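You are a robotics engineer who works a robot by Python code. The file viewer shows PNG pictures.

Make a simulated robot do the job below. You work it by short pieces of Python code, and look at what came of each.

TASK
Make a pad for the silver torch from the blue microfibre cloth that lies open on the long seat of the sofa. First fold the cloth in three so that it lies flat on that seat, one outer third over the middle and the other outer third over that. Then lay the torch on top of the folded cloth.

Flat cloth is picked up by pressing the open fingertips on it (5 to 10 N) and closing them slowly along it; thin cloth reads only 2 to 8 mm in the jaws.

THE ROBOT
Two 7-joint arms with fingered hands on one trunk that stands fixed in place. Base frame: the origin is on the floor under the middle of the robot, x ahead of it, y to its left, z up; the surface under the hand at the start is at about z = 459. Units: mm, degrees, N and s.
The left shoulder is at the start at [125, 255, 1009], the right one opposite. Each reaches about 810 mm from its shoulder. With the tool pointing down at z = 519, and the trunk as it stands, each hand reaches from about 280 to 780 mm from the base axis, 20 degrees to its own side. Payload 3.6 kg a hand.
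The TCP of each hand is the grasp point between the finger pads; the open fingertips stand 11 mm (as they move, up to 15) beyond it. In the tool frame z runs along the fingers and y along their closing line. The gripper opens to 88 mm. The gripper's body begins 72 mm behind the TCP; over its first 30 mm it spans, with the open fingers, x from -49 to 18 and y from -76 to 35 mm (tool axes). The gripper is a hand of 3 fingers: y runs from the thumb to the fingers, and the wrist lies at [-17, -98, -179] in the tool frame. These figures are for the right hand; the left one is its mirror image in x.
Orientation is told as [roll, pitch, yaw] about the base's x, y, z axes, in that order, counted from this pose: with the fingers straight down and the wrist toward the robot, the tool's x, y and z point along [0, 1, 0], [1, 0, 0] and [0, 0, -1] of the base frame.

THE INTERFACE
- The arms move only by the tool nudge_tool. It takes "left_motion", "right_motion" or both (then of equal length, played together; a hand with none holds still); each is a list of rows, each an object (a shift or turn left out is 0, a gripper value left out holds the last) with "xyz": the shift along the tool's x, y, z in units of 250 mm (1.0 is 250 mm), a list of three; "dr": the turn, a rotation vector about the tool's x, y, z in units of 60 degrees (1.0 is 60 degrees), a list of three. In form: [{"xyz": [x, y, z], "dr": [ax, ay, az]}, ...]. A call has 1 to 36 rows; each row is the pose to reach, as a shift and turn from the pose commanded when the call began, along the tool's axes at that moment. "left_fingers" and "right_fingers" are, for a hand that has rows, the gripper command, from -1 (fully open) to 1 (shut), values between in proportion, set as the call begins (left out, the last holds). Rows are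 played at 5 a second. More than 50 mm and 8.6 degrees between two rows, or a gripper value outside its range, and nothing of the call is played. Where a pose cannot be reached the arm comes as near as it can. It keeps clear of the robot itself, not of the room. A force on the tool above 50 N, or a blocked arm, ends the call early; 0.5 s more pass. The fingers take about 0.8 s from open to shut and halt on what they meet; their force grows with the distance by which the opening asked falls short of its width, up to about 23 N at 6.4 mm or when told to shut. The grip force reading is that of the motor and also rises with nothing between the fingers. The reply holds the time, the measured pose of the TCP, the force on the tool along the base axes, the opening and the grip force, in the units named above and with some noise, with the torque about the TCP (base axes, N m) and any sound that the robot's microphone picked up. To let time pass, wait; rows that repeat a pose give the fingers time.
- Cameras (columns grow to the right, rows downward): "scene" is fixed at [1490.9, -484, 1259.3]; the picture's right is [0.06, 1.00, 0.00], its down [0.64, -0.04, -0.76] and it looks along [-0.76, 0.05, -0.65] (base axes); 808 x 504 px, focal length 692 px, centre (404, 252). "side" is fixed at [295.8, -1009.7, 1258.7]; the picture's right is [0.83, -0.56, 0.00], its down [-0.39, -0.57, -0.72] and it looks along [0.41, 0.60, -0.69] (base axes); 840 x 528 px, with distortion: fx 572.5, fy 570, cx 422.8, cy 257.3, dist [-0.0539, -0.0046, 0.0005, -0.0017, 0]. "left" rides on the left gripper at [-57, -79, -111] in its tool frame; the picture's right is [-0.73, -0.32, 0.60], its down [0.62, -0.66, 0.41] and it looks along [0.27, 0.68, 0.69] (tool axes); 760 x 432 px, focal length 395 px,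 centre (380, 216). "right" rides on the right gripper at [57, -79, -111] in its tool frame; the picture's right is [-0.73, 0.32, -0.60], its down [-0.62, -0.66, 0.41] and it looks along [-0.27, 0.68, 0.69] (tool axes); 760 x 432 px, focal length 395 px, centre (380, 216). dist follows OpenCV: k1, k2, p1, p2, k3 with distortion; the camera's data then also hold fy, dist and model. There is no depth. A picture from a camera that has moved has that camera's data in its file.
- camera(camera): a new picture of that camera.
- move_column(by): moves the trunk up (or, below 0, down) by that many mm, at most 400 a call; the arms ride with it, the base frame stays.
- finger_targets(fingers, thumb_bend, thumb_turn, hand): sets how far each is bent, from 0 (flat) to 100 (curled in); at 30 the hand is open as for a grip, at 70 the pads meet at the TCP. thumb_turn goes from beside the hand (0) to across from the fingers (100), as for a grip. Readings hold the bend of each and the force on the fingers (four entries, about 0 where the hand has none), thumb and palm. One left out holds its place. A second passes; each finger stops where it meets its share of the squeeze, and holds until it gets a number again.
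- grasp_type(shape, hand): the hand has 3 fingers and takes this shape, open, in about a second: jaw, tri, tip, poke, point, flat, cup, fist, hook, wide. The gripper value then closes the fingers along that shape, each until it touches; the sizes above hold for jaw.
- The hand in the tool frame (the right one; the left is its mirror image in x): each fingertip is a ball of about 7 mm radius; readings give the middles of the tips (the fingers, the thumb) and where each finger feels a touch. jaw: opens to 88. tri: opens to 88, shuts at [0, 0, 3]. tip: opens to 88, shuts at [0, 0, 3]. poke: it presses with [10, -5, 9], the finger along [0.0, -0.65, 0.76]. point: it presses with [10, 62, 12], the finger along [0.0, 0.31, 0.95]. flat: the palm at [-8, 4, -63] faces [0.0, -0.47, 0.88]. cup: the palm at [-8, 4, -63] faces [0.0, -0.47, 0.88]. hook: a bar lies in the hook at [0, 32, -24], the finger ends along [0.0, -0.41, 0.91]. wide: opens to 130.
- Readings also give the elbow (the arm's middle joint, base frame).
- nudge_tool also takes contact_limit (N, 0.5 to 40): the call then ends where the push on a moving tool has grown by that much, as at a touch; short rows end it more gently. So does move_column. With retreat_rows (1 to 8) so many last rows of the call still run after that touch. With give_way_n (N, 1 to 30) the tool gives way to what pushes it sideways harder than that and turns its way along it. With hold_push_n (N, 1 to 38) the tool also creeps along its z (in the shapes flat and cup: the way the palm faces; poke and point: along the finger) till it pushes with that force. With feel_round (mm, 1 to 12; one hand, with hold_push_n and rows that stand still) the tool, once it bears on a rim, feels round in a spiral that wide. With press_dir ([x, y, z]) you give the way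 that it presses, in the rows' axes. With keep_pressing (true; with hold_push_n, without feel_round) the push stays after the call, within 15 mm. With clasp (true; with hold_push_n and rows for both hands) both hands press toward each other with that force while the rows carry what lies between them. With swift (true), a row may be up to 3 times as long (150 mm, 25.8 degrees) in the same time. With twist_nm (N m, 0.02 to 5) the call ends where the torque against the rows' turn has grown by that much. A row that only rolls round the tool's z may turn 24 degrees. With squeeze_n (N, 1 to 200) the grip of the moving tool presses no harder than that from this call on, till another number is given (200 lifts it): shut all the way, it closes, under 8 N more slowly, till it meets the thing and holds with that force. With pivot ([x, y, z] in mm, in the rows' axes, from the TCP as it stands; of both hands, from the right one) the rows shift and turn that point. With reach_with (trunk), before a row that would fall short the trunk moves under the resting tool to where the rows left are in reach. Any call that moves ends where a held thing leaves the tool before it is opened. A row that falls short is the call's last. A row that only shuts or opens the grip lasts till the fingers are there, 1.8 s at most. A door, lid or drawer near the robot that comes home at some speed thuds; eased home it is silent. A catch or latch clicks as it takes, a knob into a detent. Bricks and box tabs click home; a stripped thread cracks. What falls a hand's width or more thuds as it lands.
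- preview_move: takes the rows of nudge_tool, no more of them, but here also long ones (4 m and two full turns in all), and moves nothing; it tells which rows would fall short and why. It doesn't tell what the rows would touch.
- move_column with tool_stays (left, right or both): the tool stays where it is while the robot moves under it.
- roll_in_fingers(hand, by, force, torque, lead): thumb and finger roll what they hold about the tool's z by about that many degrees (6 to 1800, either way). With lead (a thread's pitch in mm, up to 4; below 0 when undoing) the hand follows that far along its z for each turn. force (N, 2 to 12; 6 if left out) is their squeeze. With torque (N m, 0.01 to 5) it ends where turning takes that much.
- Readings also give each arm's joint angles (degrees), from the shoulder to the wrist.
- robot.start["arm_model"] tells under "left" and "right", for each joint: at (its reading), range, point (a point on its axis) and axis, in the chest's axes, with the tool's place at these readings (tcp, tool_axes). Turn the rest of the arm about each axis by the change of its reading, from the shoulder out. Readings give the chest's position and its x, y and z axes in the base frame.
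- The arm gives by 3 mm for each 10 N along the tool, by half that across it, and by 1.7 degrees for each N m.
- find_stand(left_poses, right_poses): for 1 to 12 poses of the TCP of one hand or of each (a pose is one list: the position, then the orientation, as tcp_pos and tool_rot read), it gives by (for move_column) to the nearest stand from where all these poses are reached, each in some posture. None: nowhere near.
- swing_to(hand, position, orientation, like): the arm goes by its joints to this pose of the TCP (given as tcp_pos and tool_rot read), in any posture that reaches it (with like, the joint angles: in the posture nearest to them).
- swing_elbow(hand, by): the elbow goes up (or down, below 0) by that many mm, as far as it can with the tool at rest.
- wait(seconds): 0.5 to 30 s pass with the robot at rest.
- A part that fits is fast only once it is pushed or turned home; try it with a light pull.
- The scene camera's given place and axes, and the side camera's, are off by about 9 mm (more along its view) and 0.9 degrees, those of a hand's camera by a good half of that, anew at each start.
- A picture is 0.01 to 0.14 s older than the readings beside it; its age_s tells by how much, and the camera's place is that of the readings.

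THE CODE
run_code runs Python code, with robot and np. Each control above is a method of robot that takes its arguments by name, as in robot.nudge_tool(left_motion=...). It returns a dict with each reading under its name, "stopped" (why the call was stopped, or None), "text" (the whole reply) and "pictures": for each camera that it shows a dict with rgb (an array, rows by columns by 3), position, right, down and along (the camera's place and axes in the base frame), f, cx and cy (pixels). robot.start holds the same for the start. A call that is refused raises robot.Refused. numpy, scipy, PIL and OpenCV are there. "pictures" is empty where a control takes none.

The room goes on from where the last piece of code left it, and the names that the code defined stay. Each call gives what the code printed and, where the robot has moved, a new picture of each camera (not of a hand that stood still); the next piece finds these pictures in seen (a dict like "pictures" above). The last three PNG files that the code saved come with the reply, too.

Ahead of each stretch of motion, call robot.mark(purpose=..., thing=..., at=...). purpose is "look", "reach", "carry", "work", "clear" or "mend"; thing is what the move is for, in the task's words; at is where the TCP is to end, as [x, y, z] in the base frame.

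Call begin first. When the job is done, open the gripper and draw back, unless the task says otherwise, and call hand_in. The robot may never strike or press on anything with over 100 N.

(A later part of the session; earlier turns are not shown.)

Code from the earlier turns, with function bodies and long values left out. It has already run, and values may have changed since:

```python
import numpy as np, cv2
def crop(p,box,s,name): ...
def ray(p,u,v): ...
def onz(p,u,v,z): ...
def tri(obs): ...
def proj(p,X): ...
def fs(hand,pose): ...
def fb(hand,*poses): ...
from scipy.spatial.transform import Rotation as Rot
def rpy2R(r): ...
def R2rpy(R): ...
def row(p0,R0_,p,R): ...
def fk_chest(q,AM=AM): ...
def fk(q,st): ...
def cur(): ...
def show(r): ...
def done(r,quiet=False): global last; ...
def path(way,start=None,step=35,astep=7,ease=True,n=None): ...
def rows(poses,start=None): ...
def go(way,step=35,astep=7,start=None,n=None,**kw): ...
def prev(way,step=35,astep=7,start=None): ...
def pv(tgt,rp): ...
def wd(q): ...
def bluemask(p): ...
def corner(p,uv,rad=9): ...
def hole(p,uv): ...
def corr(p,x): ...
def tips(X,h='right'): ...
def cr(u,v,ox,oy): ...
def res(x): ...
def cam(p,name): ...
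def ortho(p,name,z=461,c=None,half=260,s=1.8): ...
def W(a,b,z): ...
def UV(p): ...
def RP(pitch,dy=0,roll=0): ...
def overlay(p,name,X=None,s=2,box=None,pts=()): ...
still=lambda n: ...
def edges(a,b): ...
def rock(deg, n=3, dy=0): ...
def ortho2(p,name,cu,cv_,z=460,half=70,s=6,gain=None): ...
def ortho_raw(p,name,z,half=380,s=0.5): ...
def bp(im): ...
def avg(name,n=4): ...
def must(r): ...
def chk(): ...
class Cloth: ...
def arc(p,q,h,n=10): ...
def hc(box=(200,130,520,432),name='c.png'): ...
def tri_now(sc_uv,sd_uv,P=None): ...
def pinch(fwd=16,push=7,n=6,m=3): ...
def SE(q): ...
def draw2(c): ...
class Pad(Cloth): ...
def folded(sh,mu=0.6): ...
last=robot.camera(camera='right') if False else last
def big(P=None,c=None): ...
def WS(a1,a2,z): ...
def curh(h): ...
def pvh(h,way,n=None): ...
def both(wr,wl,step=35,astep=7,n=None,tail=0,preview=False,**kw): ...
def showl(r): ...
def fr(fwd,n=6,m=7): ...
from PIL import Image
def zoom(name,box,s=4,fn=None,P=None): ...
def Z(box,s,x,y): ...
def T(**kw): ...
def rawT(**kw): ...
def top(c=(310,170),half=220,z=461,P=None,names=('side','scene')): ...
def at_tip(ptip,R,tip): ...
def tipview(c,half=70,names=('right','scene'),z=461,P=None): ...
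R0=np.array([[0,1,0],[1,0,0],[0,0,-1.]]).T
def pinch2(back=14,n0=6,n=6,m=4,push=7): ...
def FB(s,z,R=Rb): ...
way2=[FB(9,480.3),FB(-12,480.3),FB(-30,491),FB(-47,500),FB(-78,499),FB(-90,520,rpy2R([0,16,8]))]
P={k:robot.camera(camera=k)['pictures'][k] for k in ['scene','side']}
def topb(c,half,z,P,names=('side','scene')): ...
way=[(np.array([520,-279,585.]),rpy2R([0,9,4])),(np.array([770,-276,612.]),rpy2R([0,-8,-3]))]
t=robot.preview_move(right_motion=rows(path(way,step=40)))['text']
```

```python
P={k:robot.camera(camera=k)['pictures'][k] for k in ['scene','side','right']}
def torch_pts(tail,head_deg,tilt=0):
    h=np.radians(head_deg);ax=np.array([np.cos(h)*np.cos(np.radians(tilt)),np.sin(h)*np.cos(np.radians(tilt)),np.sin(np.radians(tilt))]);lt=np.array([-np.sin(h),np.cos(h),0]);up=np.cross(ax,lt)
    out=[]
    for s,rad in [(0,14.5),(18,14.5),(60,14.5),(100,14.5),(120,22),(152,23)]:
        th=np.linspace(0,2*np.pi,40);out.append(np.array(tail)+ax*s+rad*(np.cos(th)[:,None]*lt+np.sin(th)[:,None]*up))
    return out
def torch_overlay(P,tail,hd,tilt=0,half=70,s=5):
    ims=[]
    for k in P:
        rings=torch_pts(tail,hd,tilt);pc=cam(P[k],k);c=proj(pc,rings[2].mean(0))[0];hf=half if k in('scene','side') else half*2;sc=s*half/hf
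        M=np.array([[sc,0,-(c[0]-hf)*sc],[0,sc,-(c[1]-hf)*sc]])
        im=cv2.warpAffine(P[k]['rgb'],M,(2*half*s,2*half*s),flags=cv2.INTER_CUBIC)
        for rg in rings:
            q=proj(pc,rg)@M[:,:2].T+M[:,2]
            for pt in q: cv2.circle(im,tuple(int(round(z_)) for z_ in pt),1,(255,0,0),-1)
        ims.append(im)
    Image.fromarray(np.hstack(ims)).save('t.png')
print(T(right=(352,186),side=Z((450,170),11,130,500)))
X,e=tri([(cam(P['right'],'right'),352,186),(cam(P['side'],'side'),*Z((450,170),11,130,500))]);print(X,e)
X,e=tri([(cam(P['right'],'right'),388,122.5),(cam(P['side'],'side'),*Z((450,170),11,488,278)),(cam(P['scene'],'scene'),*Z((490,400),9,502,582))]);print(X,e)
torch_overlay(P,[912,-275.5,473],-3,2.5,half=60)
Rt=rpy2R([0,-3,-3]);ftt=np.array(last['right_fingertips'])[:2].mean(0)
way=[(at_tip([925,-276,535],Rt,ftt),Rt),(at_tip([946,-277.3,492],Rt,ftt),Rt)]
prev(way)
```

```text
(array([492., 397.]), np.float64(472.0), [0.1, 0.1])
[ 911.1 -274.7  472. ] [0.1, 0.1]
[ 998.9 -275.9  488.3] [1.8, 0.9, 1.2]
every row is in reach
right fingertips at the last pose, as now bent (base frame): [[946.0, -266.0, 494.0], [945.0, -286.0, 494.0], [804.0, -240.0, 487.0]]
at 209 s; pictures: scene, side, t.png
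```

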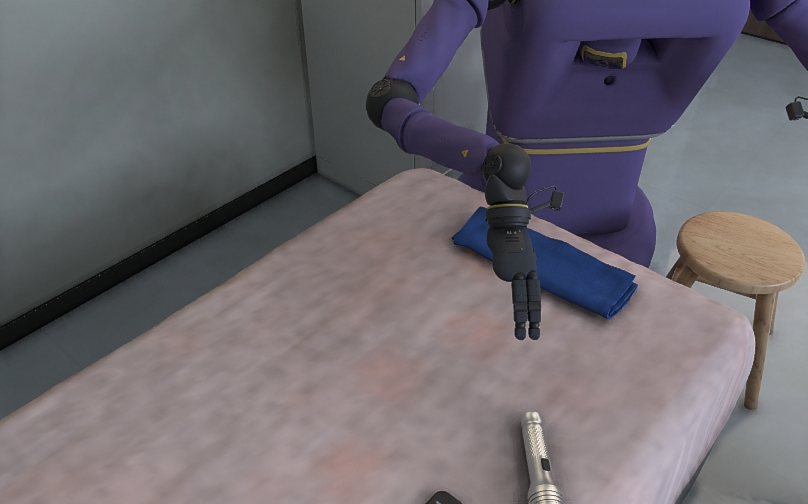

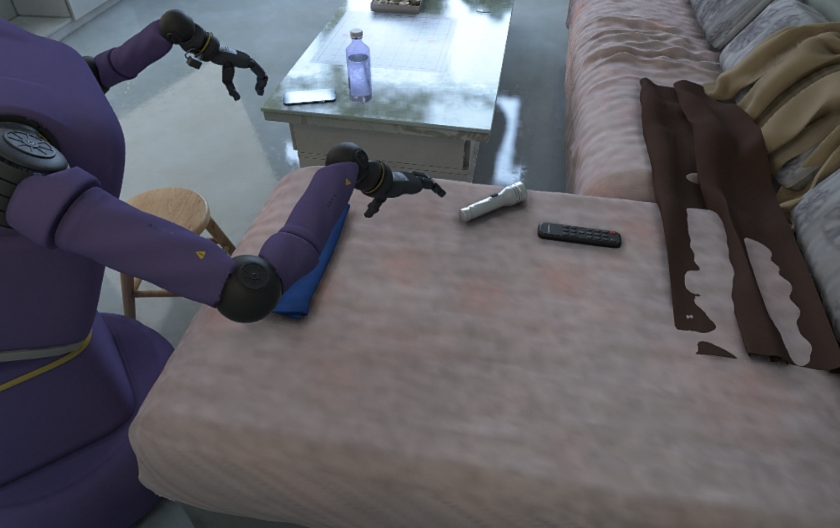

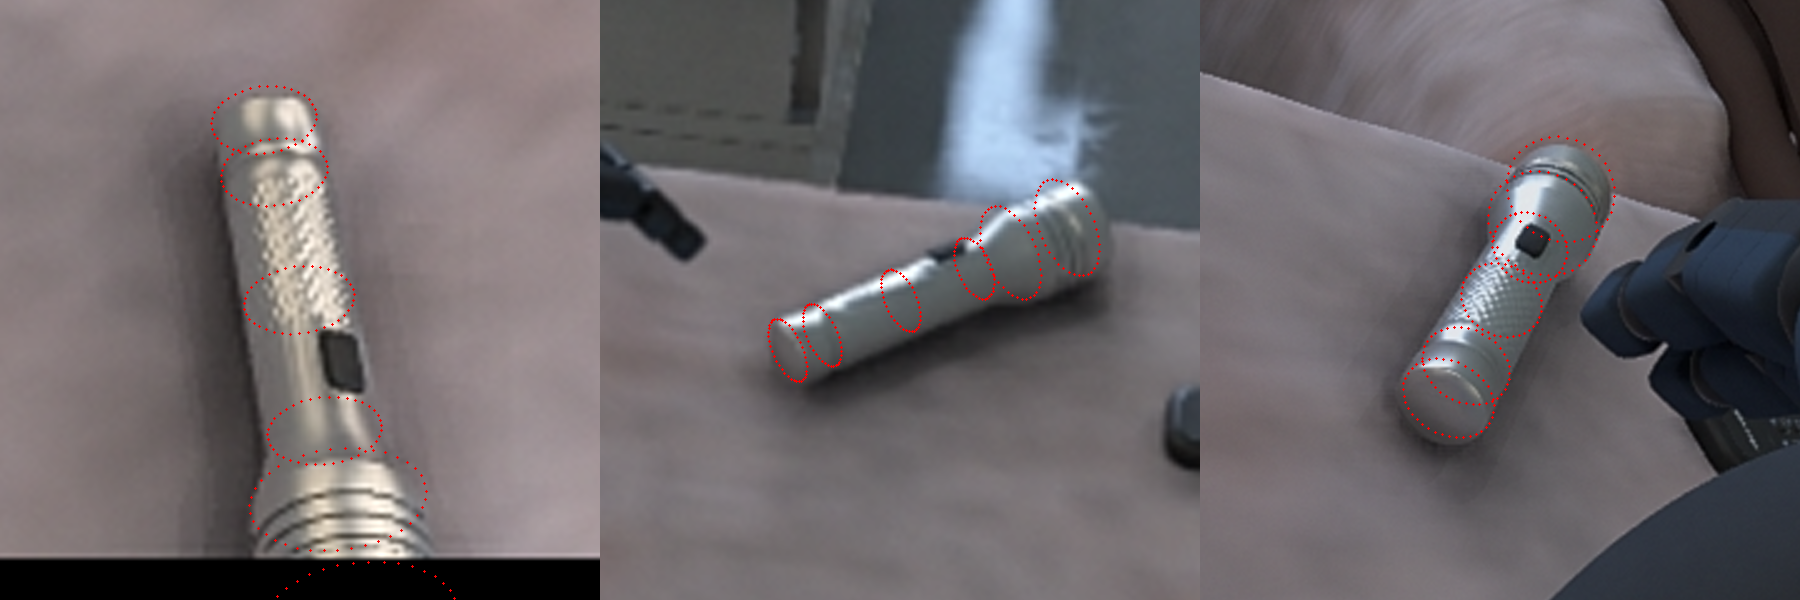

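```python
way=[(at_tip([925,-276,538],Rt,ftt),Rt),(at_tip([945,-277.2,501],Rt,ftt),Rt)]
robot.mark(purpose='reach',thing='silver torch',at=list(map(float,way[-1][0])))
r=go(way,step=25)
print(tips(last))
P={k:robot.camera(camera=k)['pictures'][k] for k in ['scene','side','right']}
torch_overlay(P,[912,-275.5,472.5],-3,2.5,half=60)
```

```text
t 211.2 stop None pos [865.9, -271.9, 490.1] rot [0.1, -3.4, -2.5] F [0.4, 0.2, -0.6] M [0.02, 0.02, -0.02] w 143.6 gf 0.1
   bend [8.0, 1.0, 2.0] ff [0.0, 0.0, 0.0, 0.1, 0.0, 0.0] tips [[9.6, 80.1, -9.4], [-9.5, 80.3, -9.4], [90.5, -40.7, -75.8]] q [88.3, 18.9, -52.8, 41.0, 36.9, -46.0, 24.0]
[[ 945.6 -265.8  504.3]
 [ 945.  -284.9  504.2]
 [ 824.8 -179.6  563.5]]
at 211 s; pictures: scene, right, side, t.png
```

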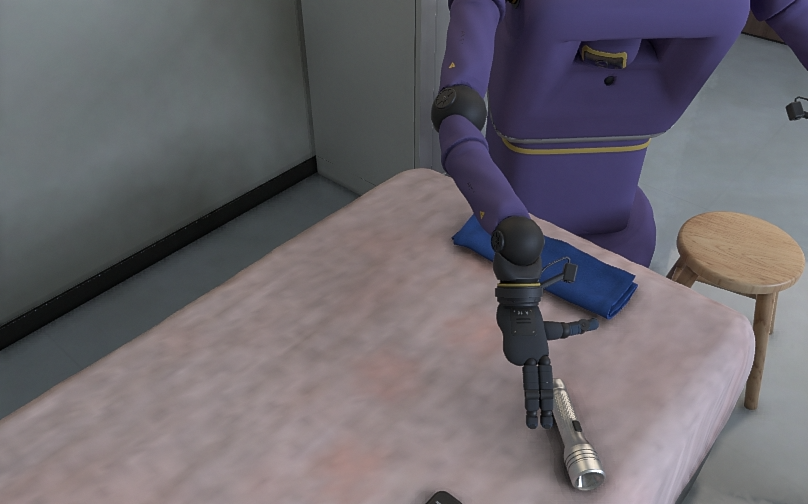

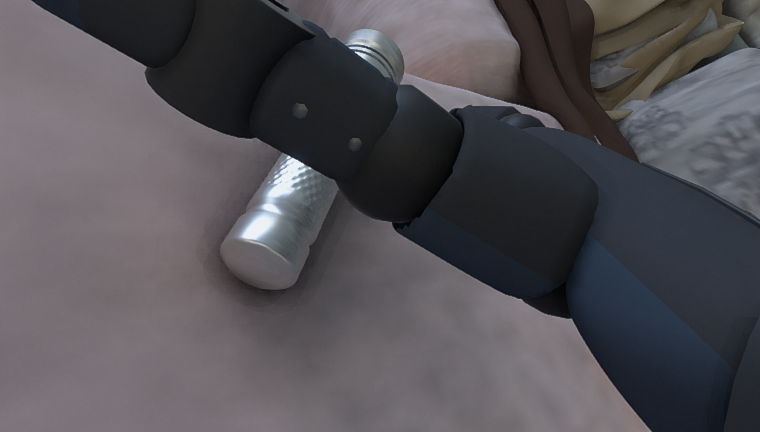

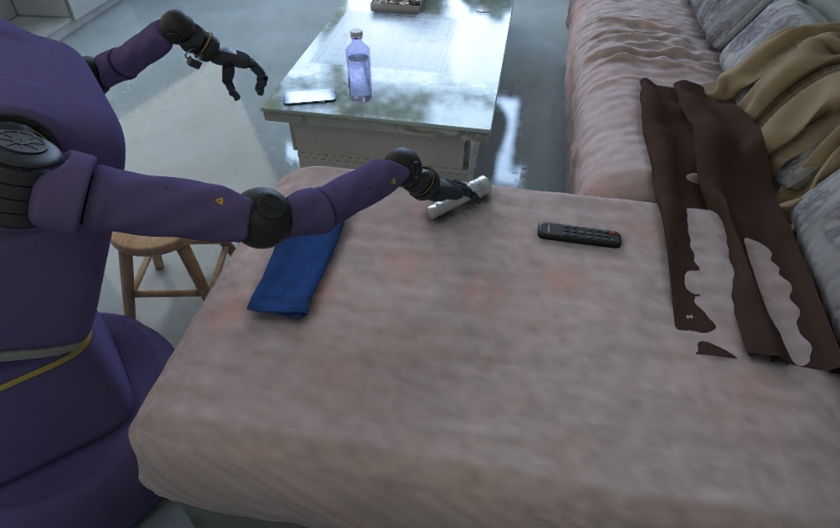

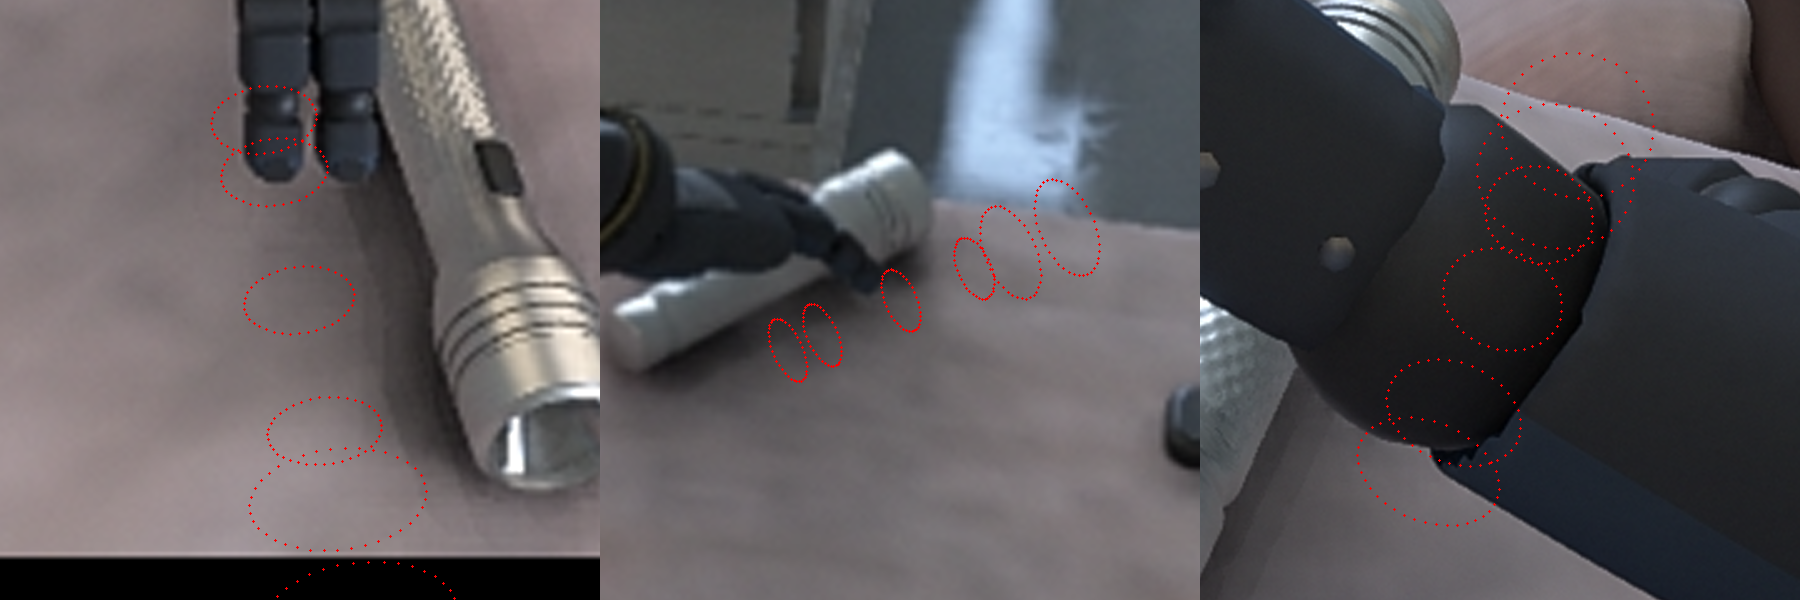

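```python
print(last['text'])
P={k:robot.camera(camera=k)['pictures'][k] for k in ['scene','side','right']}
zoom('scene',(510,365,630,504),7,P=P);zoom('side',(415,160,505,230),11,P=P)
topb((930,-240),120,475,P)
```

```text
time: 211.2
left_tcp_pos: [661.1, 231.4, 616.5]
left_tool_rot: [-0.5, -4.8, -9.8]
left_wrist_force: [0.1, -0.3, -0.1]
left_moment: [0.0, 0.02, 0.01]
left_gripper_width: 36.5
left_grip_force: 0.0
left_shape: jaw
left_bend: [53.0, 53.0, 100.0]
left_finger forces: [0.0, 0.1, 0.0, 0.0, 0.1, 0.0]
left_fingertips: [[-10.3, 25.9, 3.1], [10.3, 26.2, 3.8], [0.6, -27.3, 3.1]]
left_joint angles: [62.6, 40.2, -30.1, 119.4, 34.4, -85.3, 33.2]
left_elbow: [358.9, 446.5, 655.1]
right_tcp_pos: [865.9, -271.9, 490.1]
right_tool_rot: [0.1, -3.4, -2.5]
right_wrist_force: [0.4, 0.2, -0.6]
right_moment: [0.02, 0.02, -0.02]
right_gripper_width: 143.6
right_grip_force: 0.1
right_shape: fingers
right_bend: [8.0, 1.0, 2.0]
right_finger forces: [0.0, 0.0, 0.0, 0.1, 0.0, 0.0]
right_fingertips: [[9.6, 80.1, -9.4], [-9.5, 80.3, -9.4], [90.5, -40.7, -75.8]]
right_joint angles: [88.3, 18.9, -52.8, 41.0, 36.9, -46.0, 24.0]
right_elbow: [474.0, -334.1, 713.3]
right joints allow a turn about the tool's z of: [40.0, -20.0]
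trunk travel left (down, up): [0.0, 757.0]
chest position: [186.8, -0.1, 857.9]
chest axes: [[0.8781, 0.0, -0.4785], [0.0, 1.0, -0.0002], [0.4785, 0.0002, 0.8781]]
at 211 s; pictures: scene_z.png, side_z.png, t.png
```

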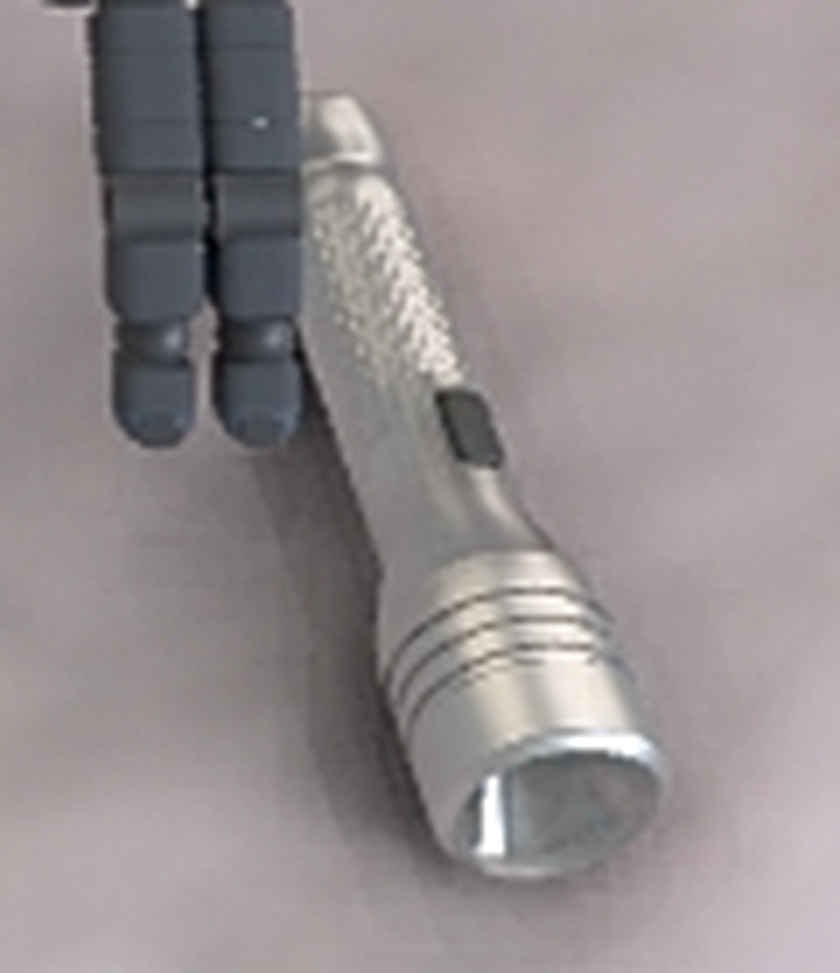

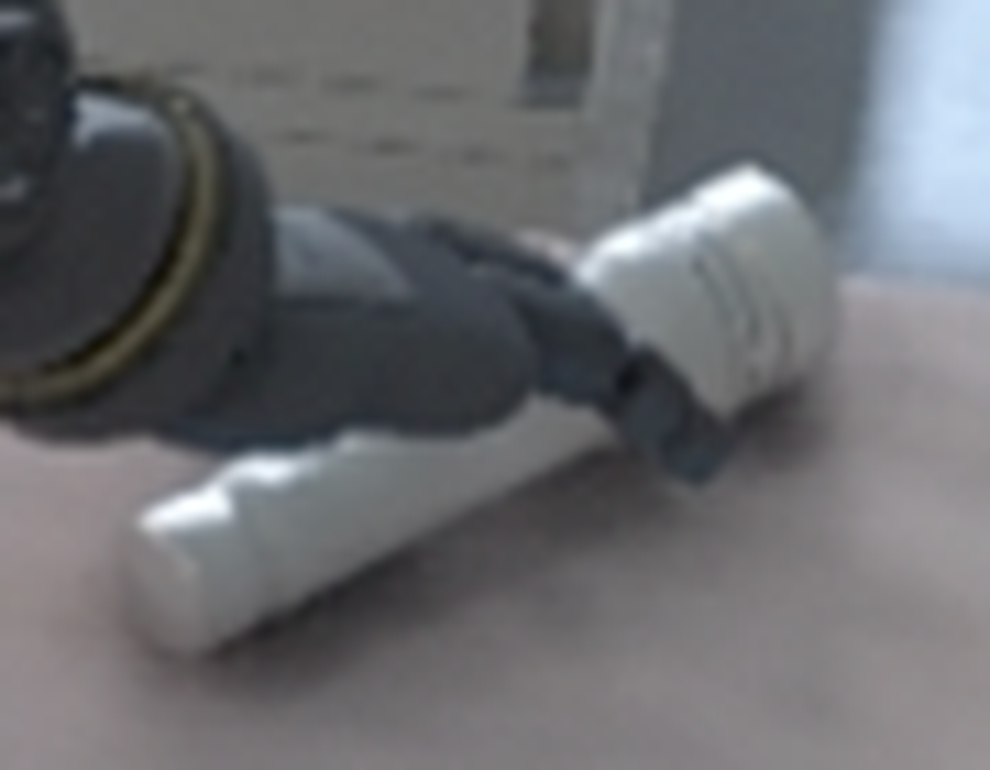

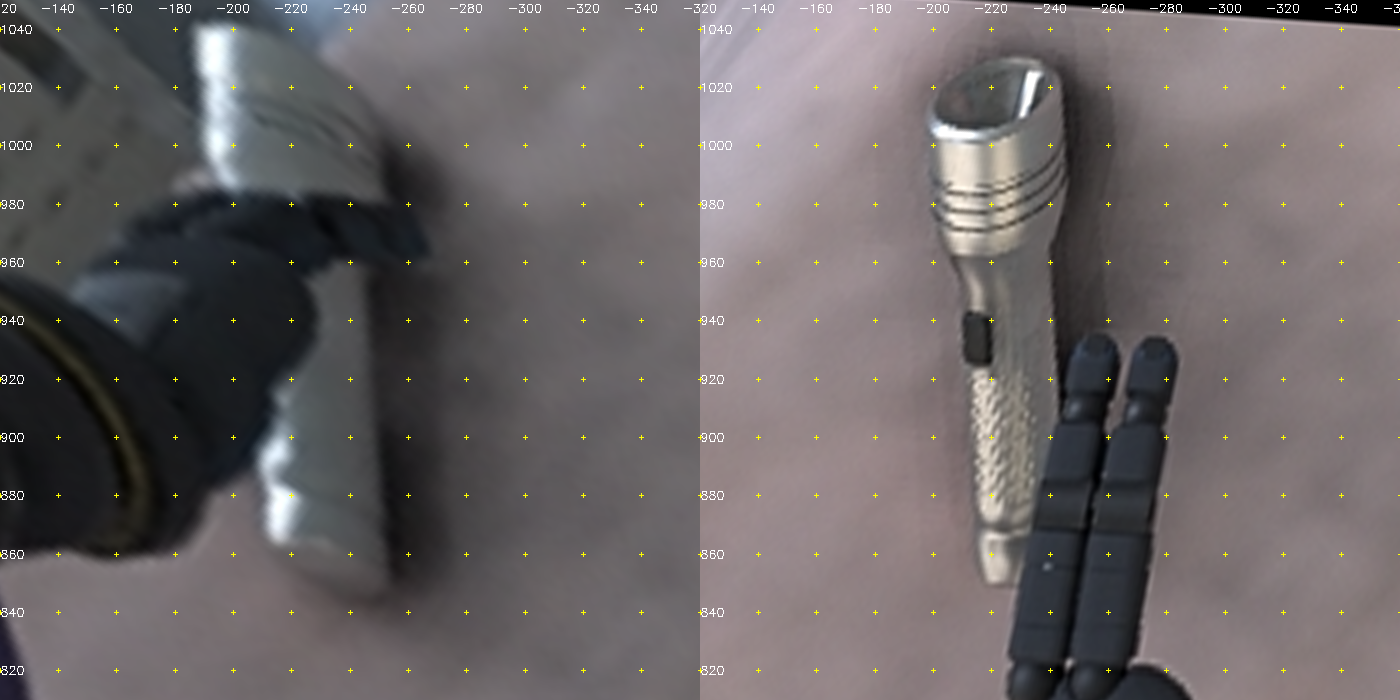

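```python
X,e=tri([(cam(P['right'],'right'),259,263),(cam(P['side'],'side'),*Z((415,160),11,160,585))]);print(X,e)
print(onz(cam(P['scene'],'scene'),*Z((510,365),7,558,805),479.5))
torch_overlay(P,[855,-229.5,472.5],2.7,2.5,half=60)
```

```text
[ 858.2 -229.   471.4] [0.2, 0.2]
[1019.1 -221.5  479.5]
at 211 s; pictures: t.png
```

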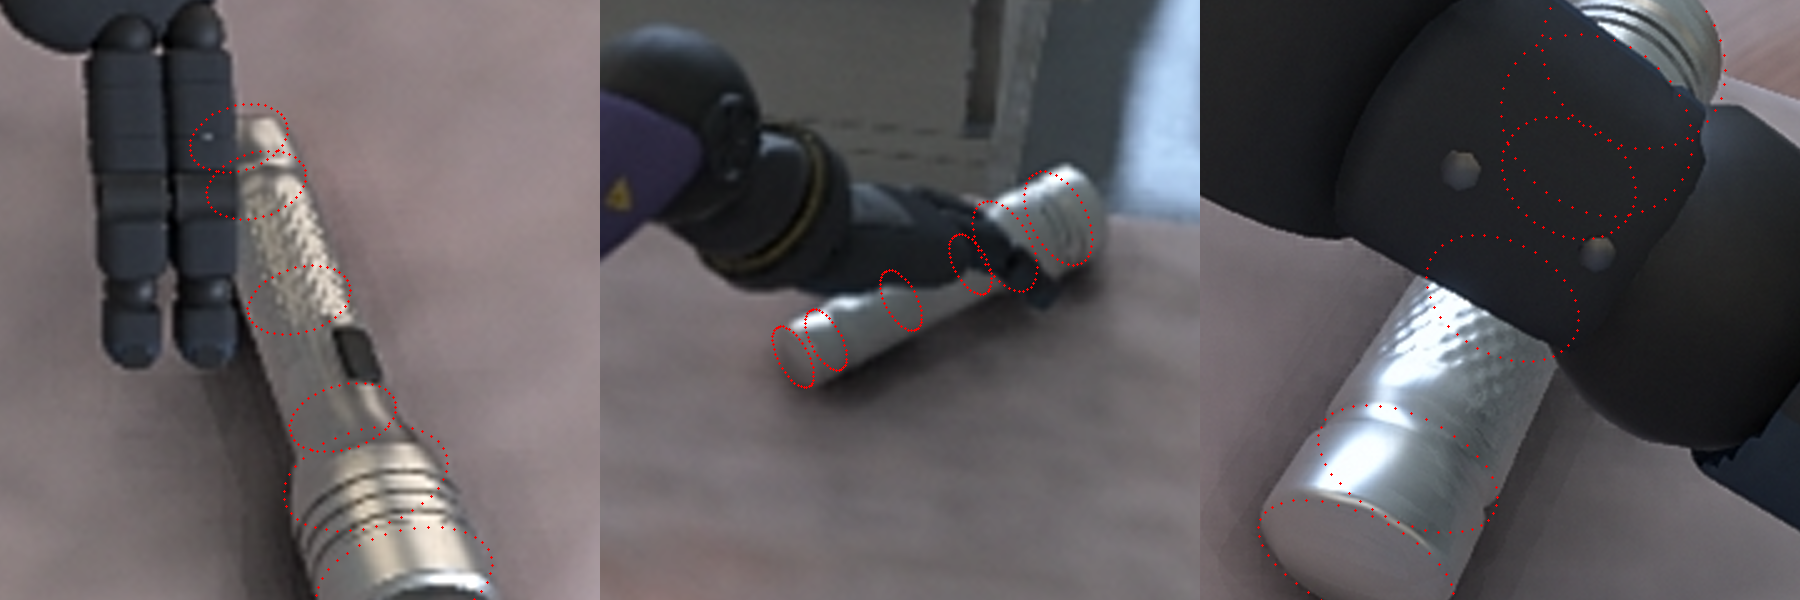

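```python
tail0=np.array([858,-229.,472]);hd0=2.7
ax0=np.array([np.cos(np.radians(hd0)),np.sin(np.radians(hd0)),0])
ftt=np.array(last['right_fingertips'])[:2].mean(0)
Rt=rpy2R([0,2,hd0]);pt=tail0+ax0*35
way=[(at_tip([915,-252,516],rpy2R([0,0,0]),ftt),rpy2R([0,0,0])),(at_tip([pt[0]+2,pt[1]-2,512],Rt,ftt),Rt),(at_tip([pt[0],pt[1],501],Rt,ftt),Rt)]
t=robot.preview_move(right_motion=rows(path(way,step=18)))['text'];print(t[:200])
if t.startswith('every'):
    robot.mark(purpose='reach',thing='silver torch',at=list(map(float,way[-1][0])))
    r=go(way,step=18)
    print(tips(last))
    P={k:robot.camera(camera=k)['pictures'][k] for k in ['scene','side','right']}
    torch_overlay(P,tail0,hd0,2.5,half=60)
```

```text
every row is in reach
right fingertips at the last pose, as now bent (base frame): [[894.0, -218.0, 502.0], [895.0, -238.0, 502.0], [773.0, -143.0, 571.0]]
t 213.5 stop None pos [814.8, -230.4, 496.0] rot [0.0, 2.1, 2.4] F [-0.5, -0.3, 0.2] M [0.01, -0.03, 0.0] w 144.4 gf 0.1
   bend [8.0, 0.0, 2.0] ff [0.1, 0.0, 0.0, 0.0, 0.0, 0.1] tips [[9.6, 80.1, -9.4], [-9.5, 80.3, -9.4], [89.6, -39.2, -76.0]] q [84.1, 24.6, -55.0, 61.7, 37.9, -58.8, 29.5]
[[ 894.7 -217.4  502.5]
 [ 895.7 -236.5  502.5]
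 [ 774.7 -142.4  573.4]]
at 214 s; pictures: scene, right, side, t.png
```

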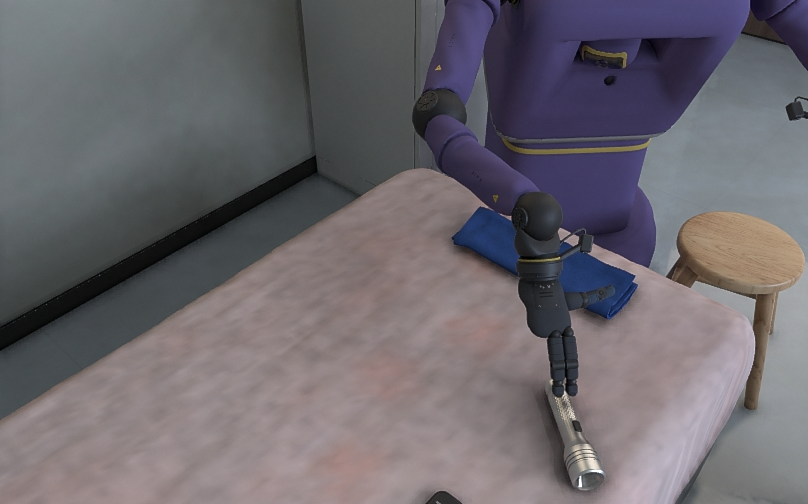

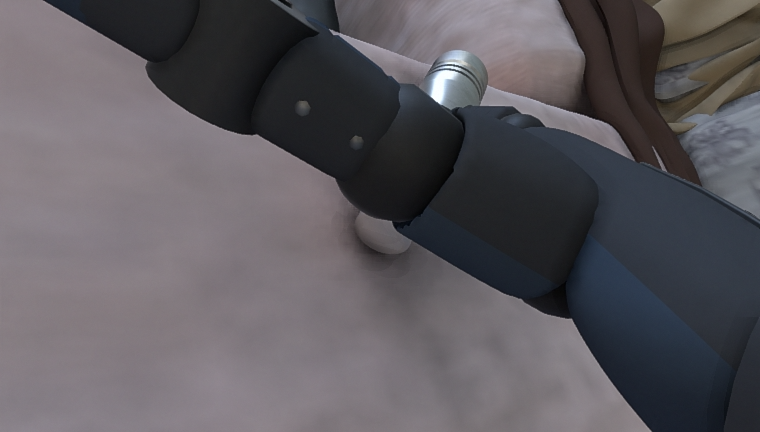

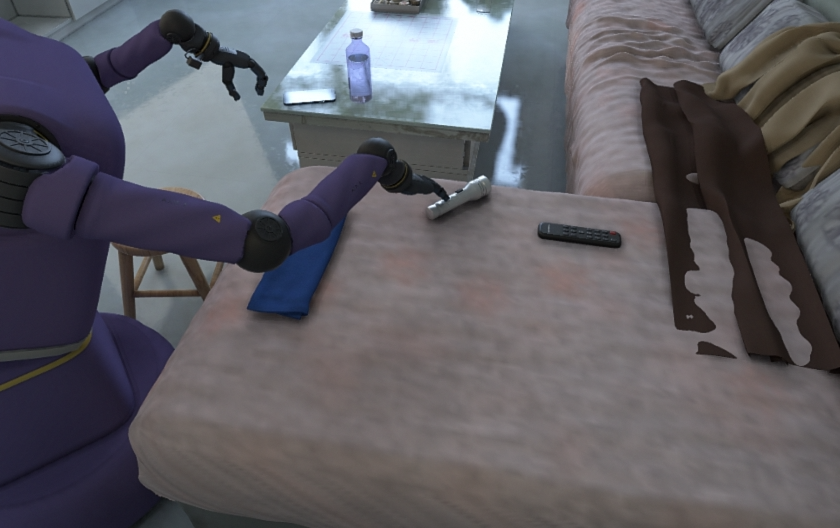

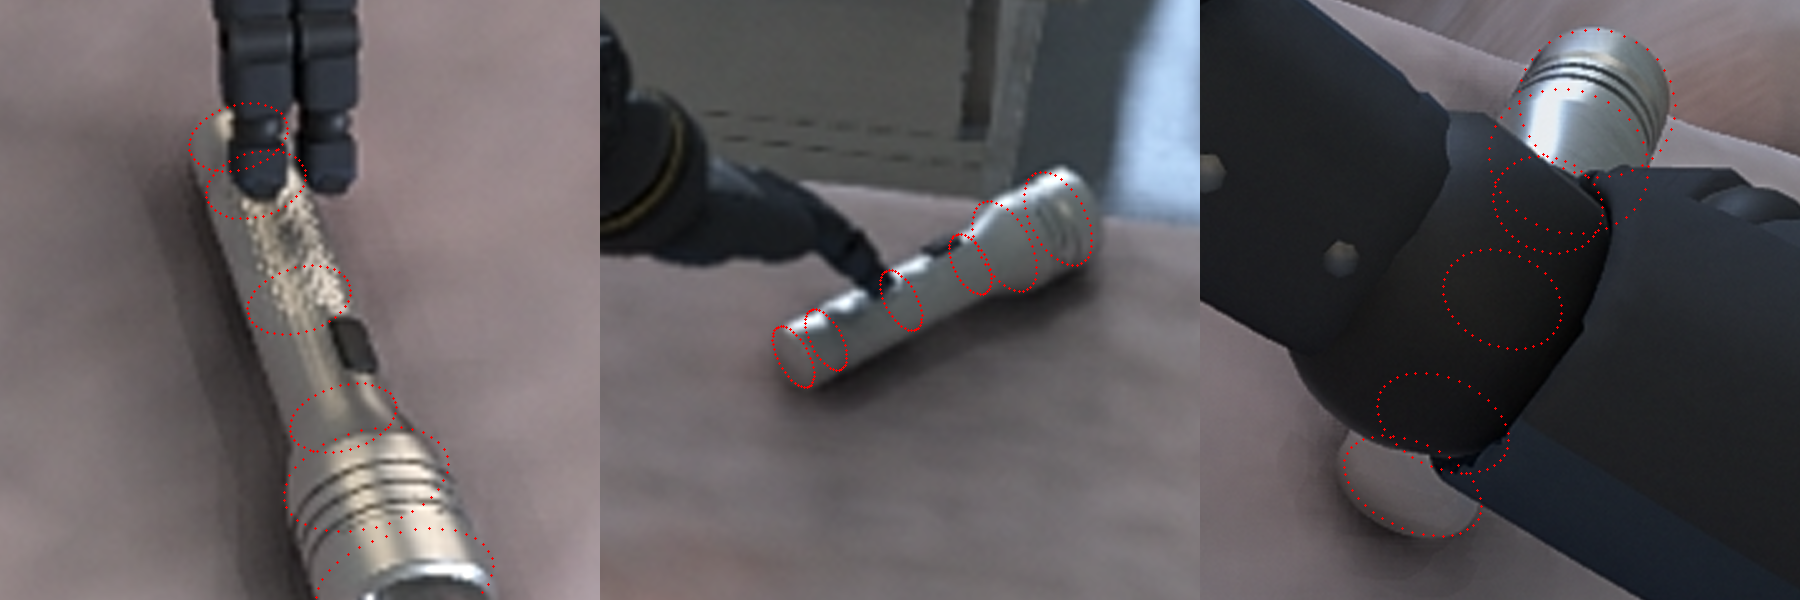

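```python
pc=cam(P['scene'],'scene');c=proj(pc,torch_pts(tail0,hd0,2.5)[2].mean(0))[0]
print((proj(pc,tips(last)[:2])-(c-60))*5)
for q in [(257,170),(329,166)]: print(onz(pc,*(np.array(q)/5+c-60),502.5))
zoom('scene',(535,365,595,430),14,P=P)
```

```text
[[324.5 168.2]
 [257.5 174.5]]
[ 894.2 -236.3  502.5]
[ 894.1 -216.1  502.5]
at 214 s; pictures: scene_z.png
```

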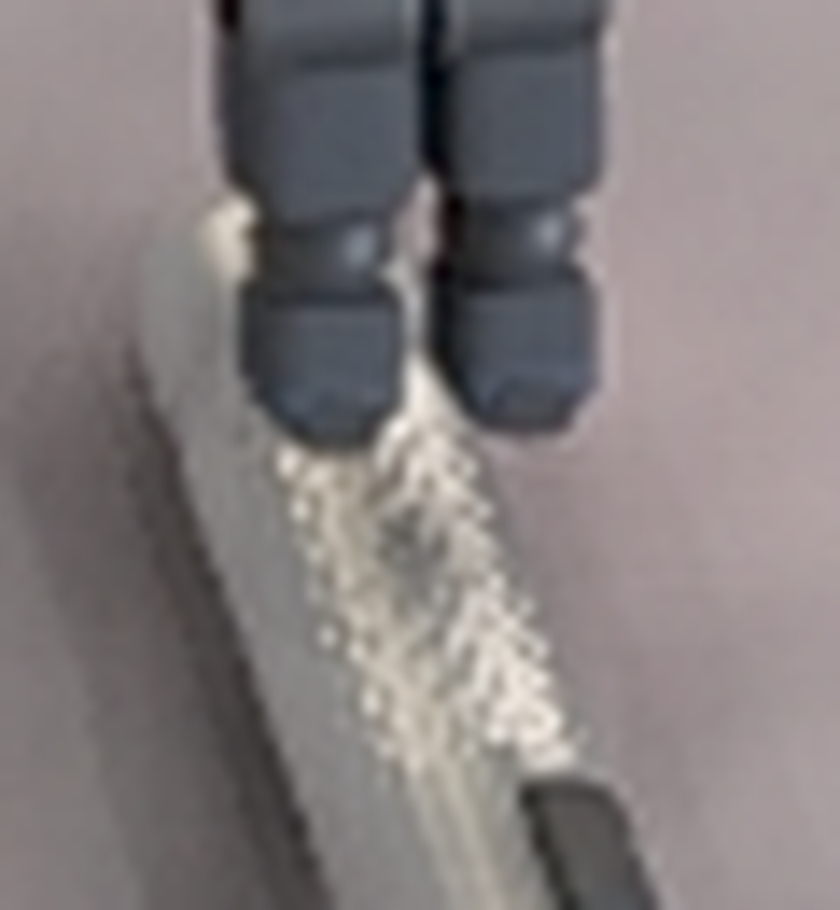

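```python
robot.mark(purpose='work',thing='silver torch',at=list(map(float,cur()[0]-ax0*30)))
Rn=cur()[1]
def sh(vb): return {'xyz':list(map(float,Rn.T@np.array(vb,float)/250)),'dr':[0,0,0]}
b0=np.array([0,-1,-5.])
r=done(robot.nudge_tool(right_motion=[sh(b0)]*5,hold_push_n=6));print(tips(last),r.get('right_touch'))
if not r['stopped'] and min(r['right_finger forces'][:2])>0.5:
    Rn=cur()[1]
    r=done(robot.nudge_tool(right_motion=[sh(-ax0*s) for s in (3,8,15,22,28,30)],hold_push_n=6));print(tips(last),r.get('right_touch'))
P={k:robot.camera(camera=k)['pictures'][k] for k in ['scene','side','right']}
topb((900,-240),130,475,P)
```

```text
t 215.0 stop None pos [814.3, -231.7, 483.0] rot [0.1, 1.4, 2.3] F [-1.8, -0.7, 5.4] M [0.02, -0.45, -0.01] w 144.9 gf 3.0
   bend [7.0, 0.0, 2.0] ff [2.7, 2.8, 0.0, 0.1, 0.1, 0.0] tips [[8.9, 81.3, -10.6], [-10.1, 80.9, -10.4], [89.6, -39.2, -76.0]] q [82.9, 24.0, -55.0, 59.9, 36.9, -56.1, 29.4]
[[ 895.4 -219.6  491.6]
 [ 895.8 -238.6  491.4]
 [ 773.4 -143.8  560.1]] [[5.8, 81.3, -5.5], [-6.0, 80.7, -5.9], None]
t 216.7 stop None pos [786.0, -233.0, 480.4] rot [0.2, 0.6, 2.3] F [0.5, -0.7, 7.5] M [0.02, -0.55, 0.02] w 144.9 gf 4.0
   bend [7.0, 0.0, 2.0] ff [4.2, 4.0, 0.0, 0.0, 0.0, 0.0] tips [[8.9, 81.3, -10.6], [-10.1, 80.9, -10.4], [89.6, -39.2, -76.0]] q [78.4, 28.9, -54.5, 71.2, 34.1, -58.6, 34.5]
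[[ 867.  -220.9  490.2]
 [ 867.3 -239.9  489.9]
 [ 744.  -145.3  557.1]] [[5.5, 80.5, -4.8], [-6.0, 80.9, -4.9], None]
at 217 s; pictures: scene, right, side, t.png
```

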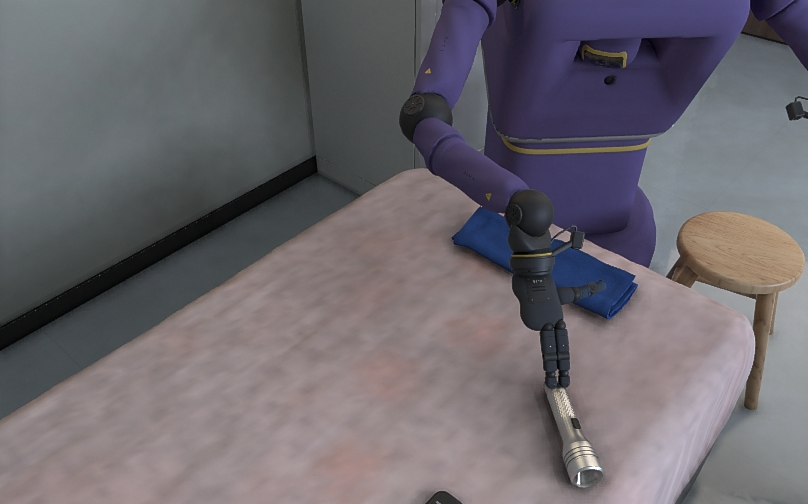

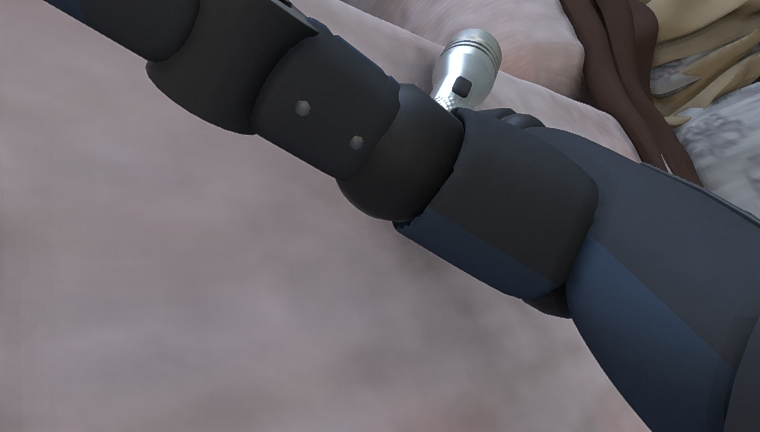

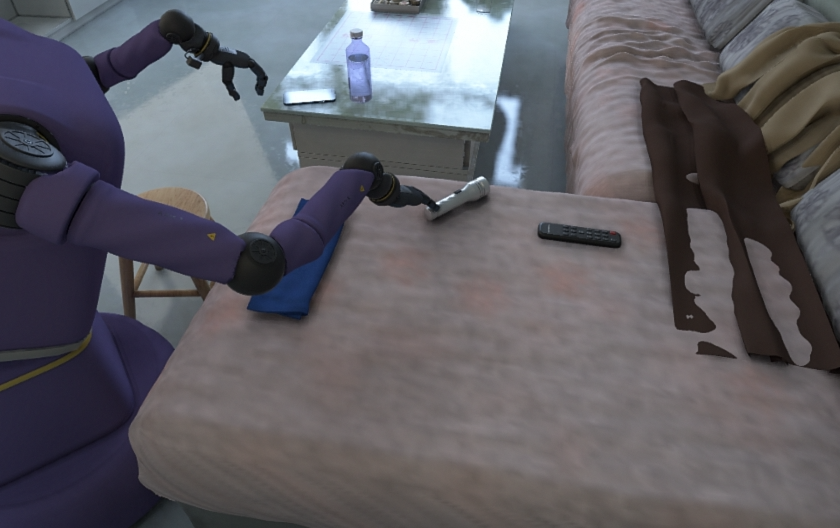

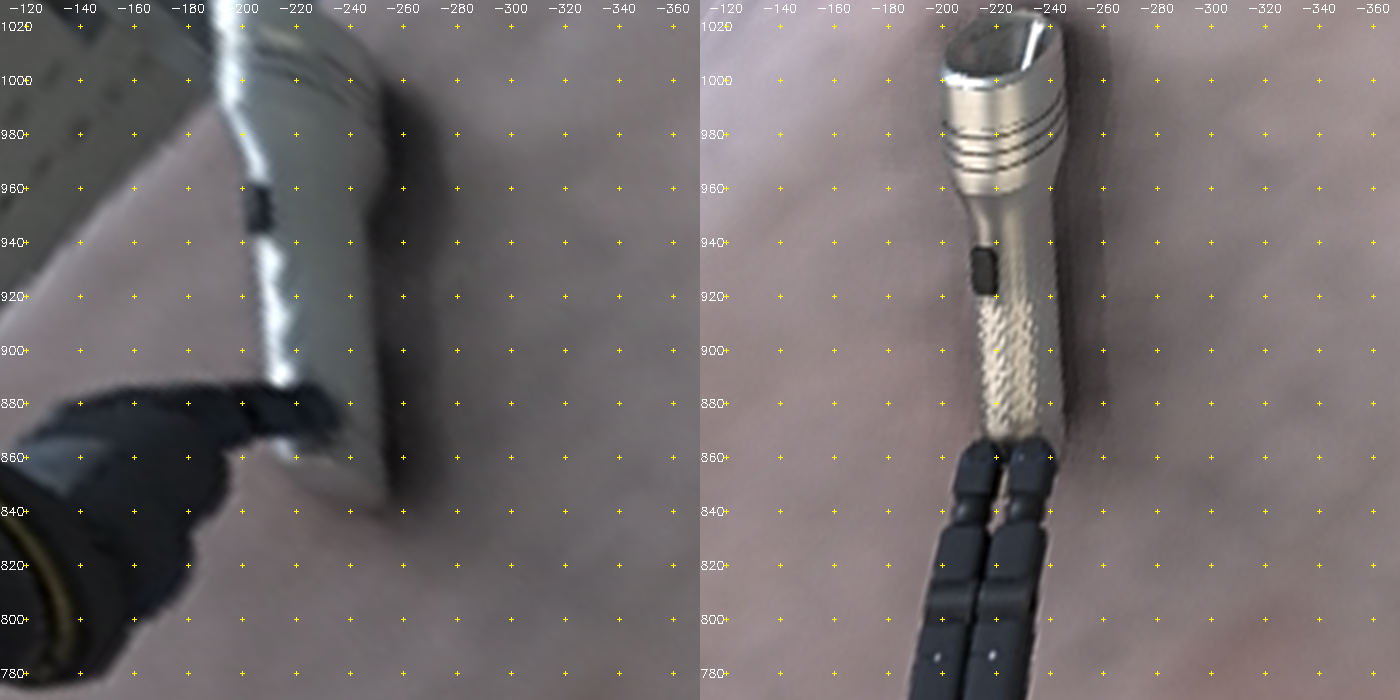

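```python
def Rg(hd,tau,phi=0): return (Rot.from_euler('z',hd,degrees=True)*Rot.from_euler('x',phi,degrees=True)*Rot.from_euler('y',-tau,degrees=True)).as_matrix()@rpy2R([0,0,-90])
def rpy(R): return np.round(Rot.from_matrix(R@R0.T).as_euler('xyz',degrees=True),1)
print(np.round(Rg(0,45),2),rpy(Rg(14,45)))
pn,Rn=cur()
G1=np.array([882,-228,478.])
for hd_,tau in [(14,45),(10,45),(14,38),(18,40)]:
    way=[(pn+[5,0,35],rpy2R([0,-2,-4])),(np.array([835,-230,555.]),Rg(hd_+30,tau*0.6)),(np.array([865,-231,520.]),Rg(hd_,tau)),(G1,Rg(hd_,tau)),(np.array([775,-290,480.]),Rg(40,tau-10))]
    print(hd_,tau,robot.preview_move(right_motion=rows(path(way,step=40,astep=8)))['text'].split('\n')[0][:300])
print([ (j['range']) for j in robot.start['arm_model']['right']['joints']] if 'joints' in robot.start['arm_model']['right'] else robot.start['arm_model']['right'])
```

```text
[[ 0.7  0.   0.7]
 [ 0.  -1.   0. ]
 [ 0.7  0.  -0.7]] [ 45.   0. -76.]
14 45 every row is in reach
10 45 every row is in reach
14 38 every row is in reach
18 40 every row is in reach
{'at': [-23.82, 44.24, 36.65, 134.8, 49.71, -68.2, 11.65], 'range': [[-66.0, 170.0], [-23.0, 147.0], [-147.0, 147.0], [2.0, 144.0], [-164.0, 164.0], [-115.0, 115.0], [-172.0, 172.0]], 'point': [[16.3, -185.2, 0.5], [16.2, -253.2, 0.6], [-10.7, -318.6, -60.8], [-47.1, -483.6, -202.2], [43.1, -489.5, -168.0], [208.1, -452.6, -69.1], [252.1, -452.7, -102.1]], 'axis': [[-0.0004, -1.0, 0.0013], [-0.9162, 0.0009, 0.4007], [-0.2873, -0.6984, -0.6555], [-0.3229, -0.5737, 0.7528], [0.8424, 0.1884, 0.5049], [0.1203, -0.979, 0.1646], [0.8005, -0.0023, -0.5993]], 'slides': [False, False, False, False, False, False, False], 'tcp': [351.9, -436.3, -213.7], 'tool_axes': [[0.0007, 1.0, -0.003], [0.9604, 0.0002, 0.2787], [0.2787, -0.003, -0.9604]]}
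at 217 s; pictures: scene, side
```

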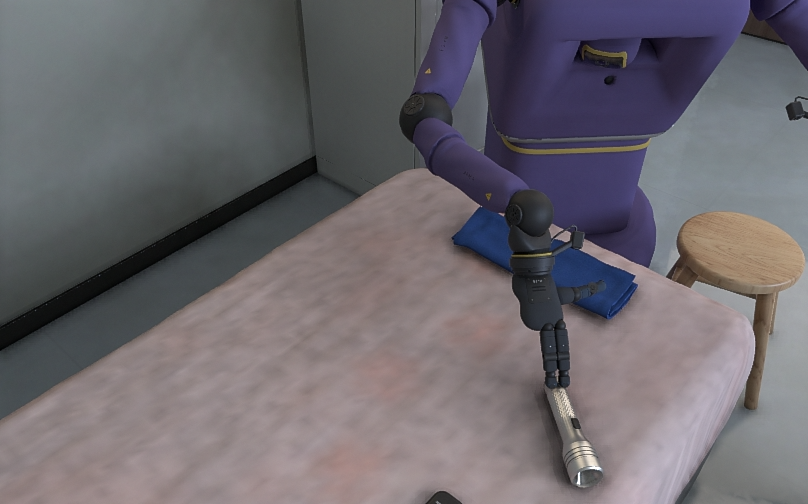

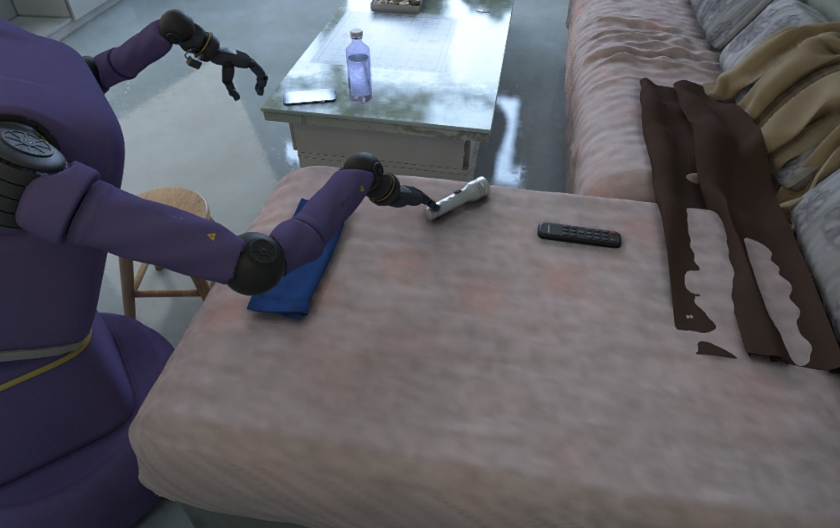

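```python
Rg1=Rg(12,42);G1=np.array([881,-228,477.])
robot.mark(purpose='mend',thing='silver torch',at=list(map(float,G1)))
way=[(pn+[3,0,25],rpy2R([0,0,0])),(pn+[14,0,55],Rg(78,6))]
r=go(way,step=20,astep=6)
if not r['stopped']:
    way=[(np.array([830,-232,555.]),Rg(45,24)),(G1-Rg1[:,2]*20+[0,0,36],Rg1)]
    r=go(way,step=25,astep=7,right_fingers=0.0)
    print(r['right_shape'],tips(last))
P={k:robot.camera(camera=k)['pictures'][k] for k in ['scene','side','right']}
torch_overlay(P,[854,-229.7,472],2.7,2.5,half=60)
```

```text
t 219.0 stop None pos [798.0, -233.4, 527.4] rot [5.4, 1.7, -11.5] F [1.0, -0.8, 0.1] M [-0.03, -0.02, 0.01] w 143.1 gf 0.0
   bend [11.0, 0.0, 2.0] ff [0.0, 0.1, 0.0, 0.1, 0.1, 0.0] tips [[9.8, 76.9, -6.7], [-9.6, 76.7, -7.2], [89.6, -39.2, -76.0]] q [80.8, 27.6, -49.9, 73.8, 31.1, -68.7, 47.8]
t 222.0 stop None pos [868.2, -230.9, 531.4] rot [42.2, -0.1, -78.2] F [0.2, 1.2, -0.5] M [-0.03, 0.0, 0.02] w 66.1 gf 0.0
   bend [41.0, 40.0, 99.0] ff [0.0, 0.0, 0.0, 0.0, 0.0, 0.0] tips [[9.9, 39.9, 3.9], [-10.0, 40.1, 4.7], [0.7, -41.0, 3.3]] q [77.1, 7.8, -40.0, 56.1, -16.2, -71.2, 127.0]
wide [[ 886.1 -267.9  535.2]
 [ 872.2 -271.   521.3]
 [ 862.5 -190.2  529.4]]
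at 222 s; pictures: scene, right, side, t.png
```

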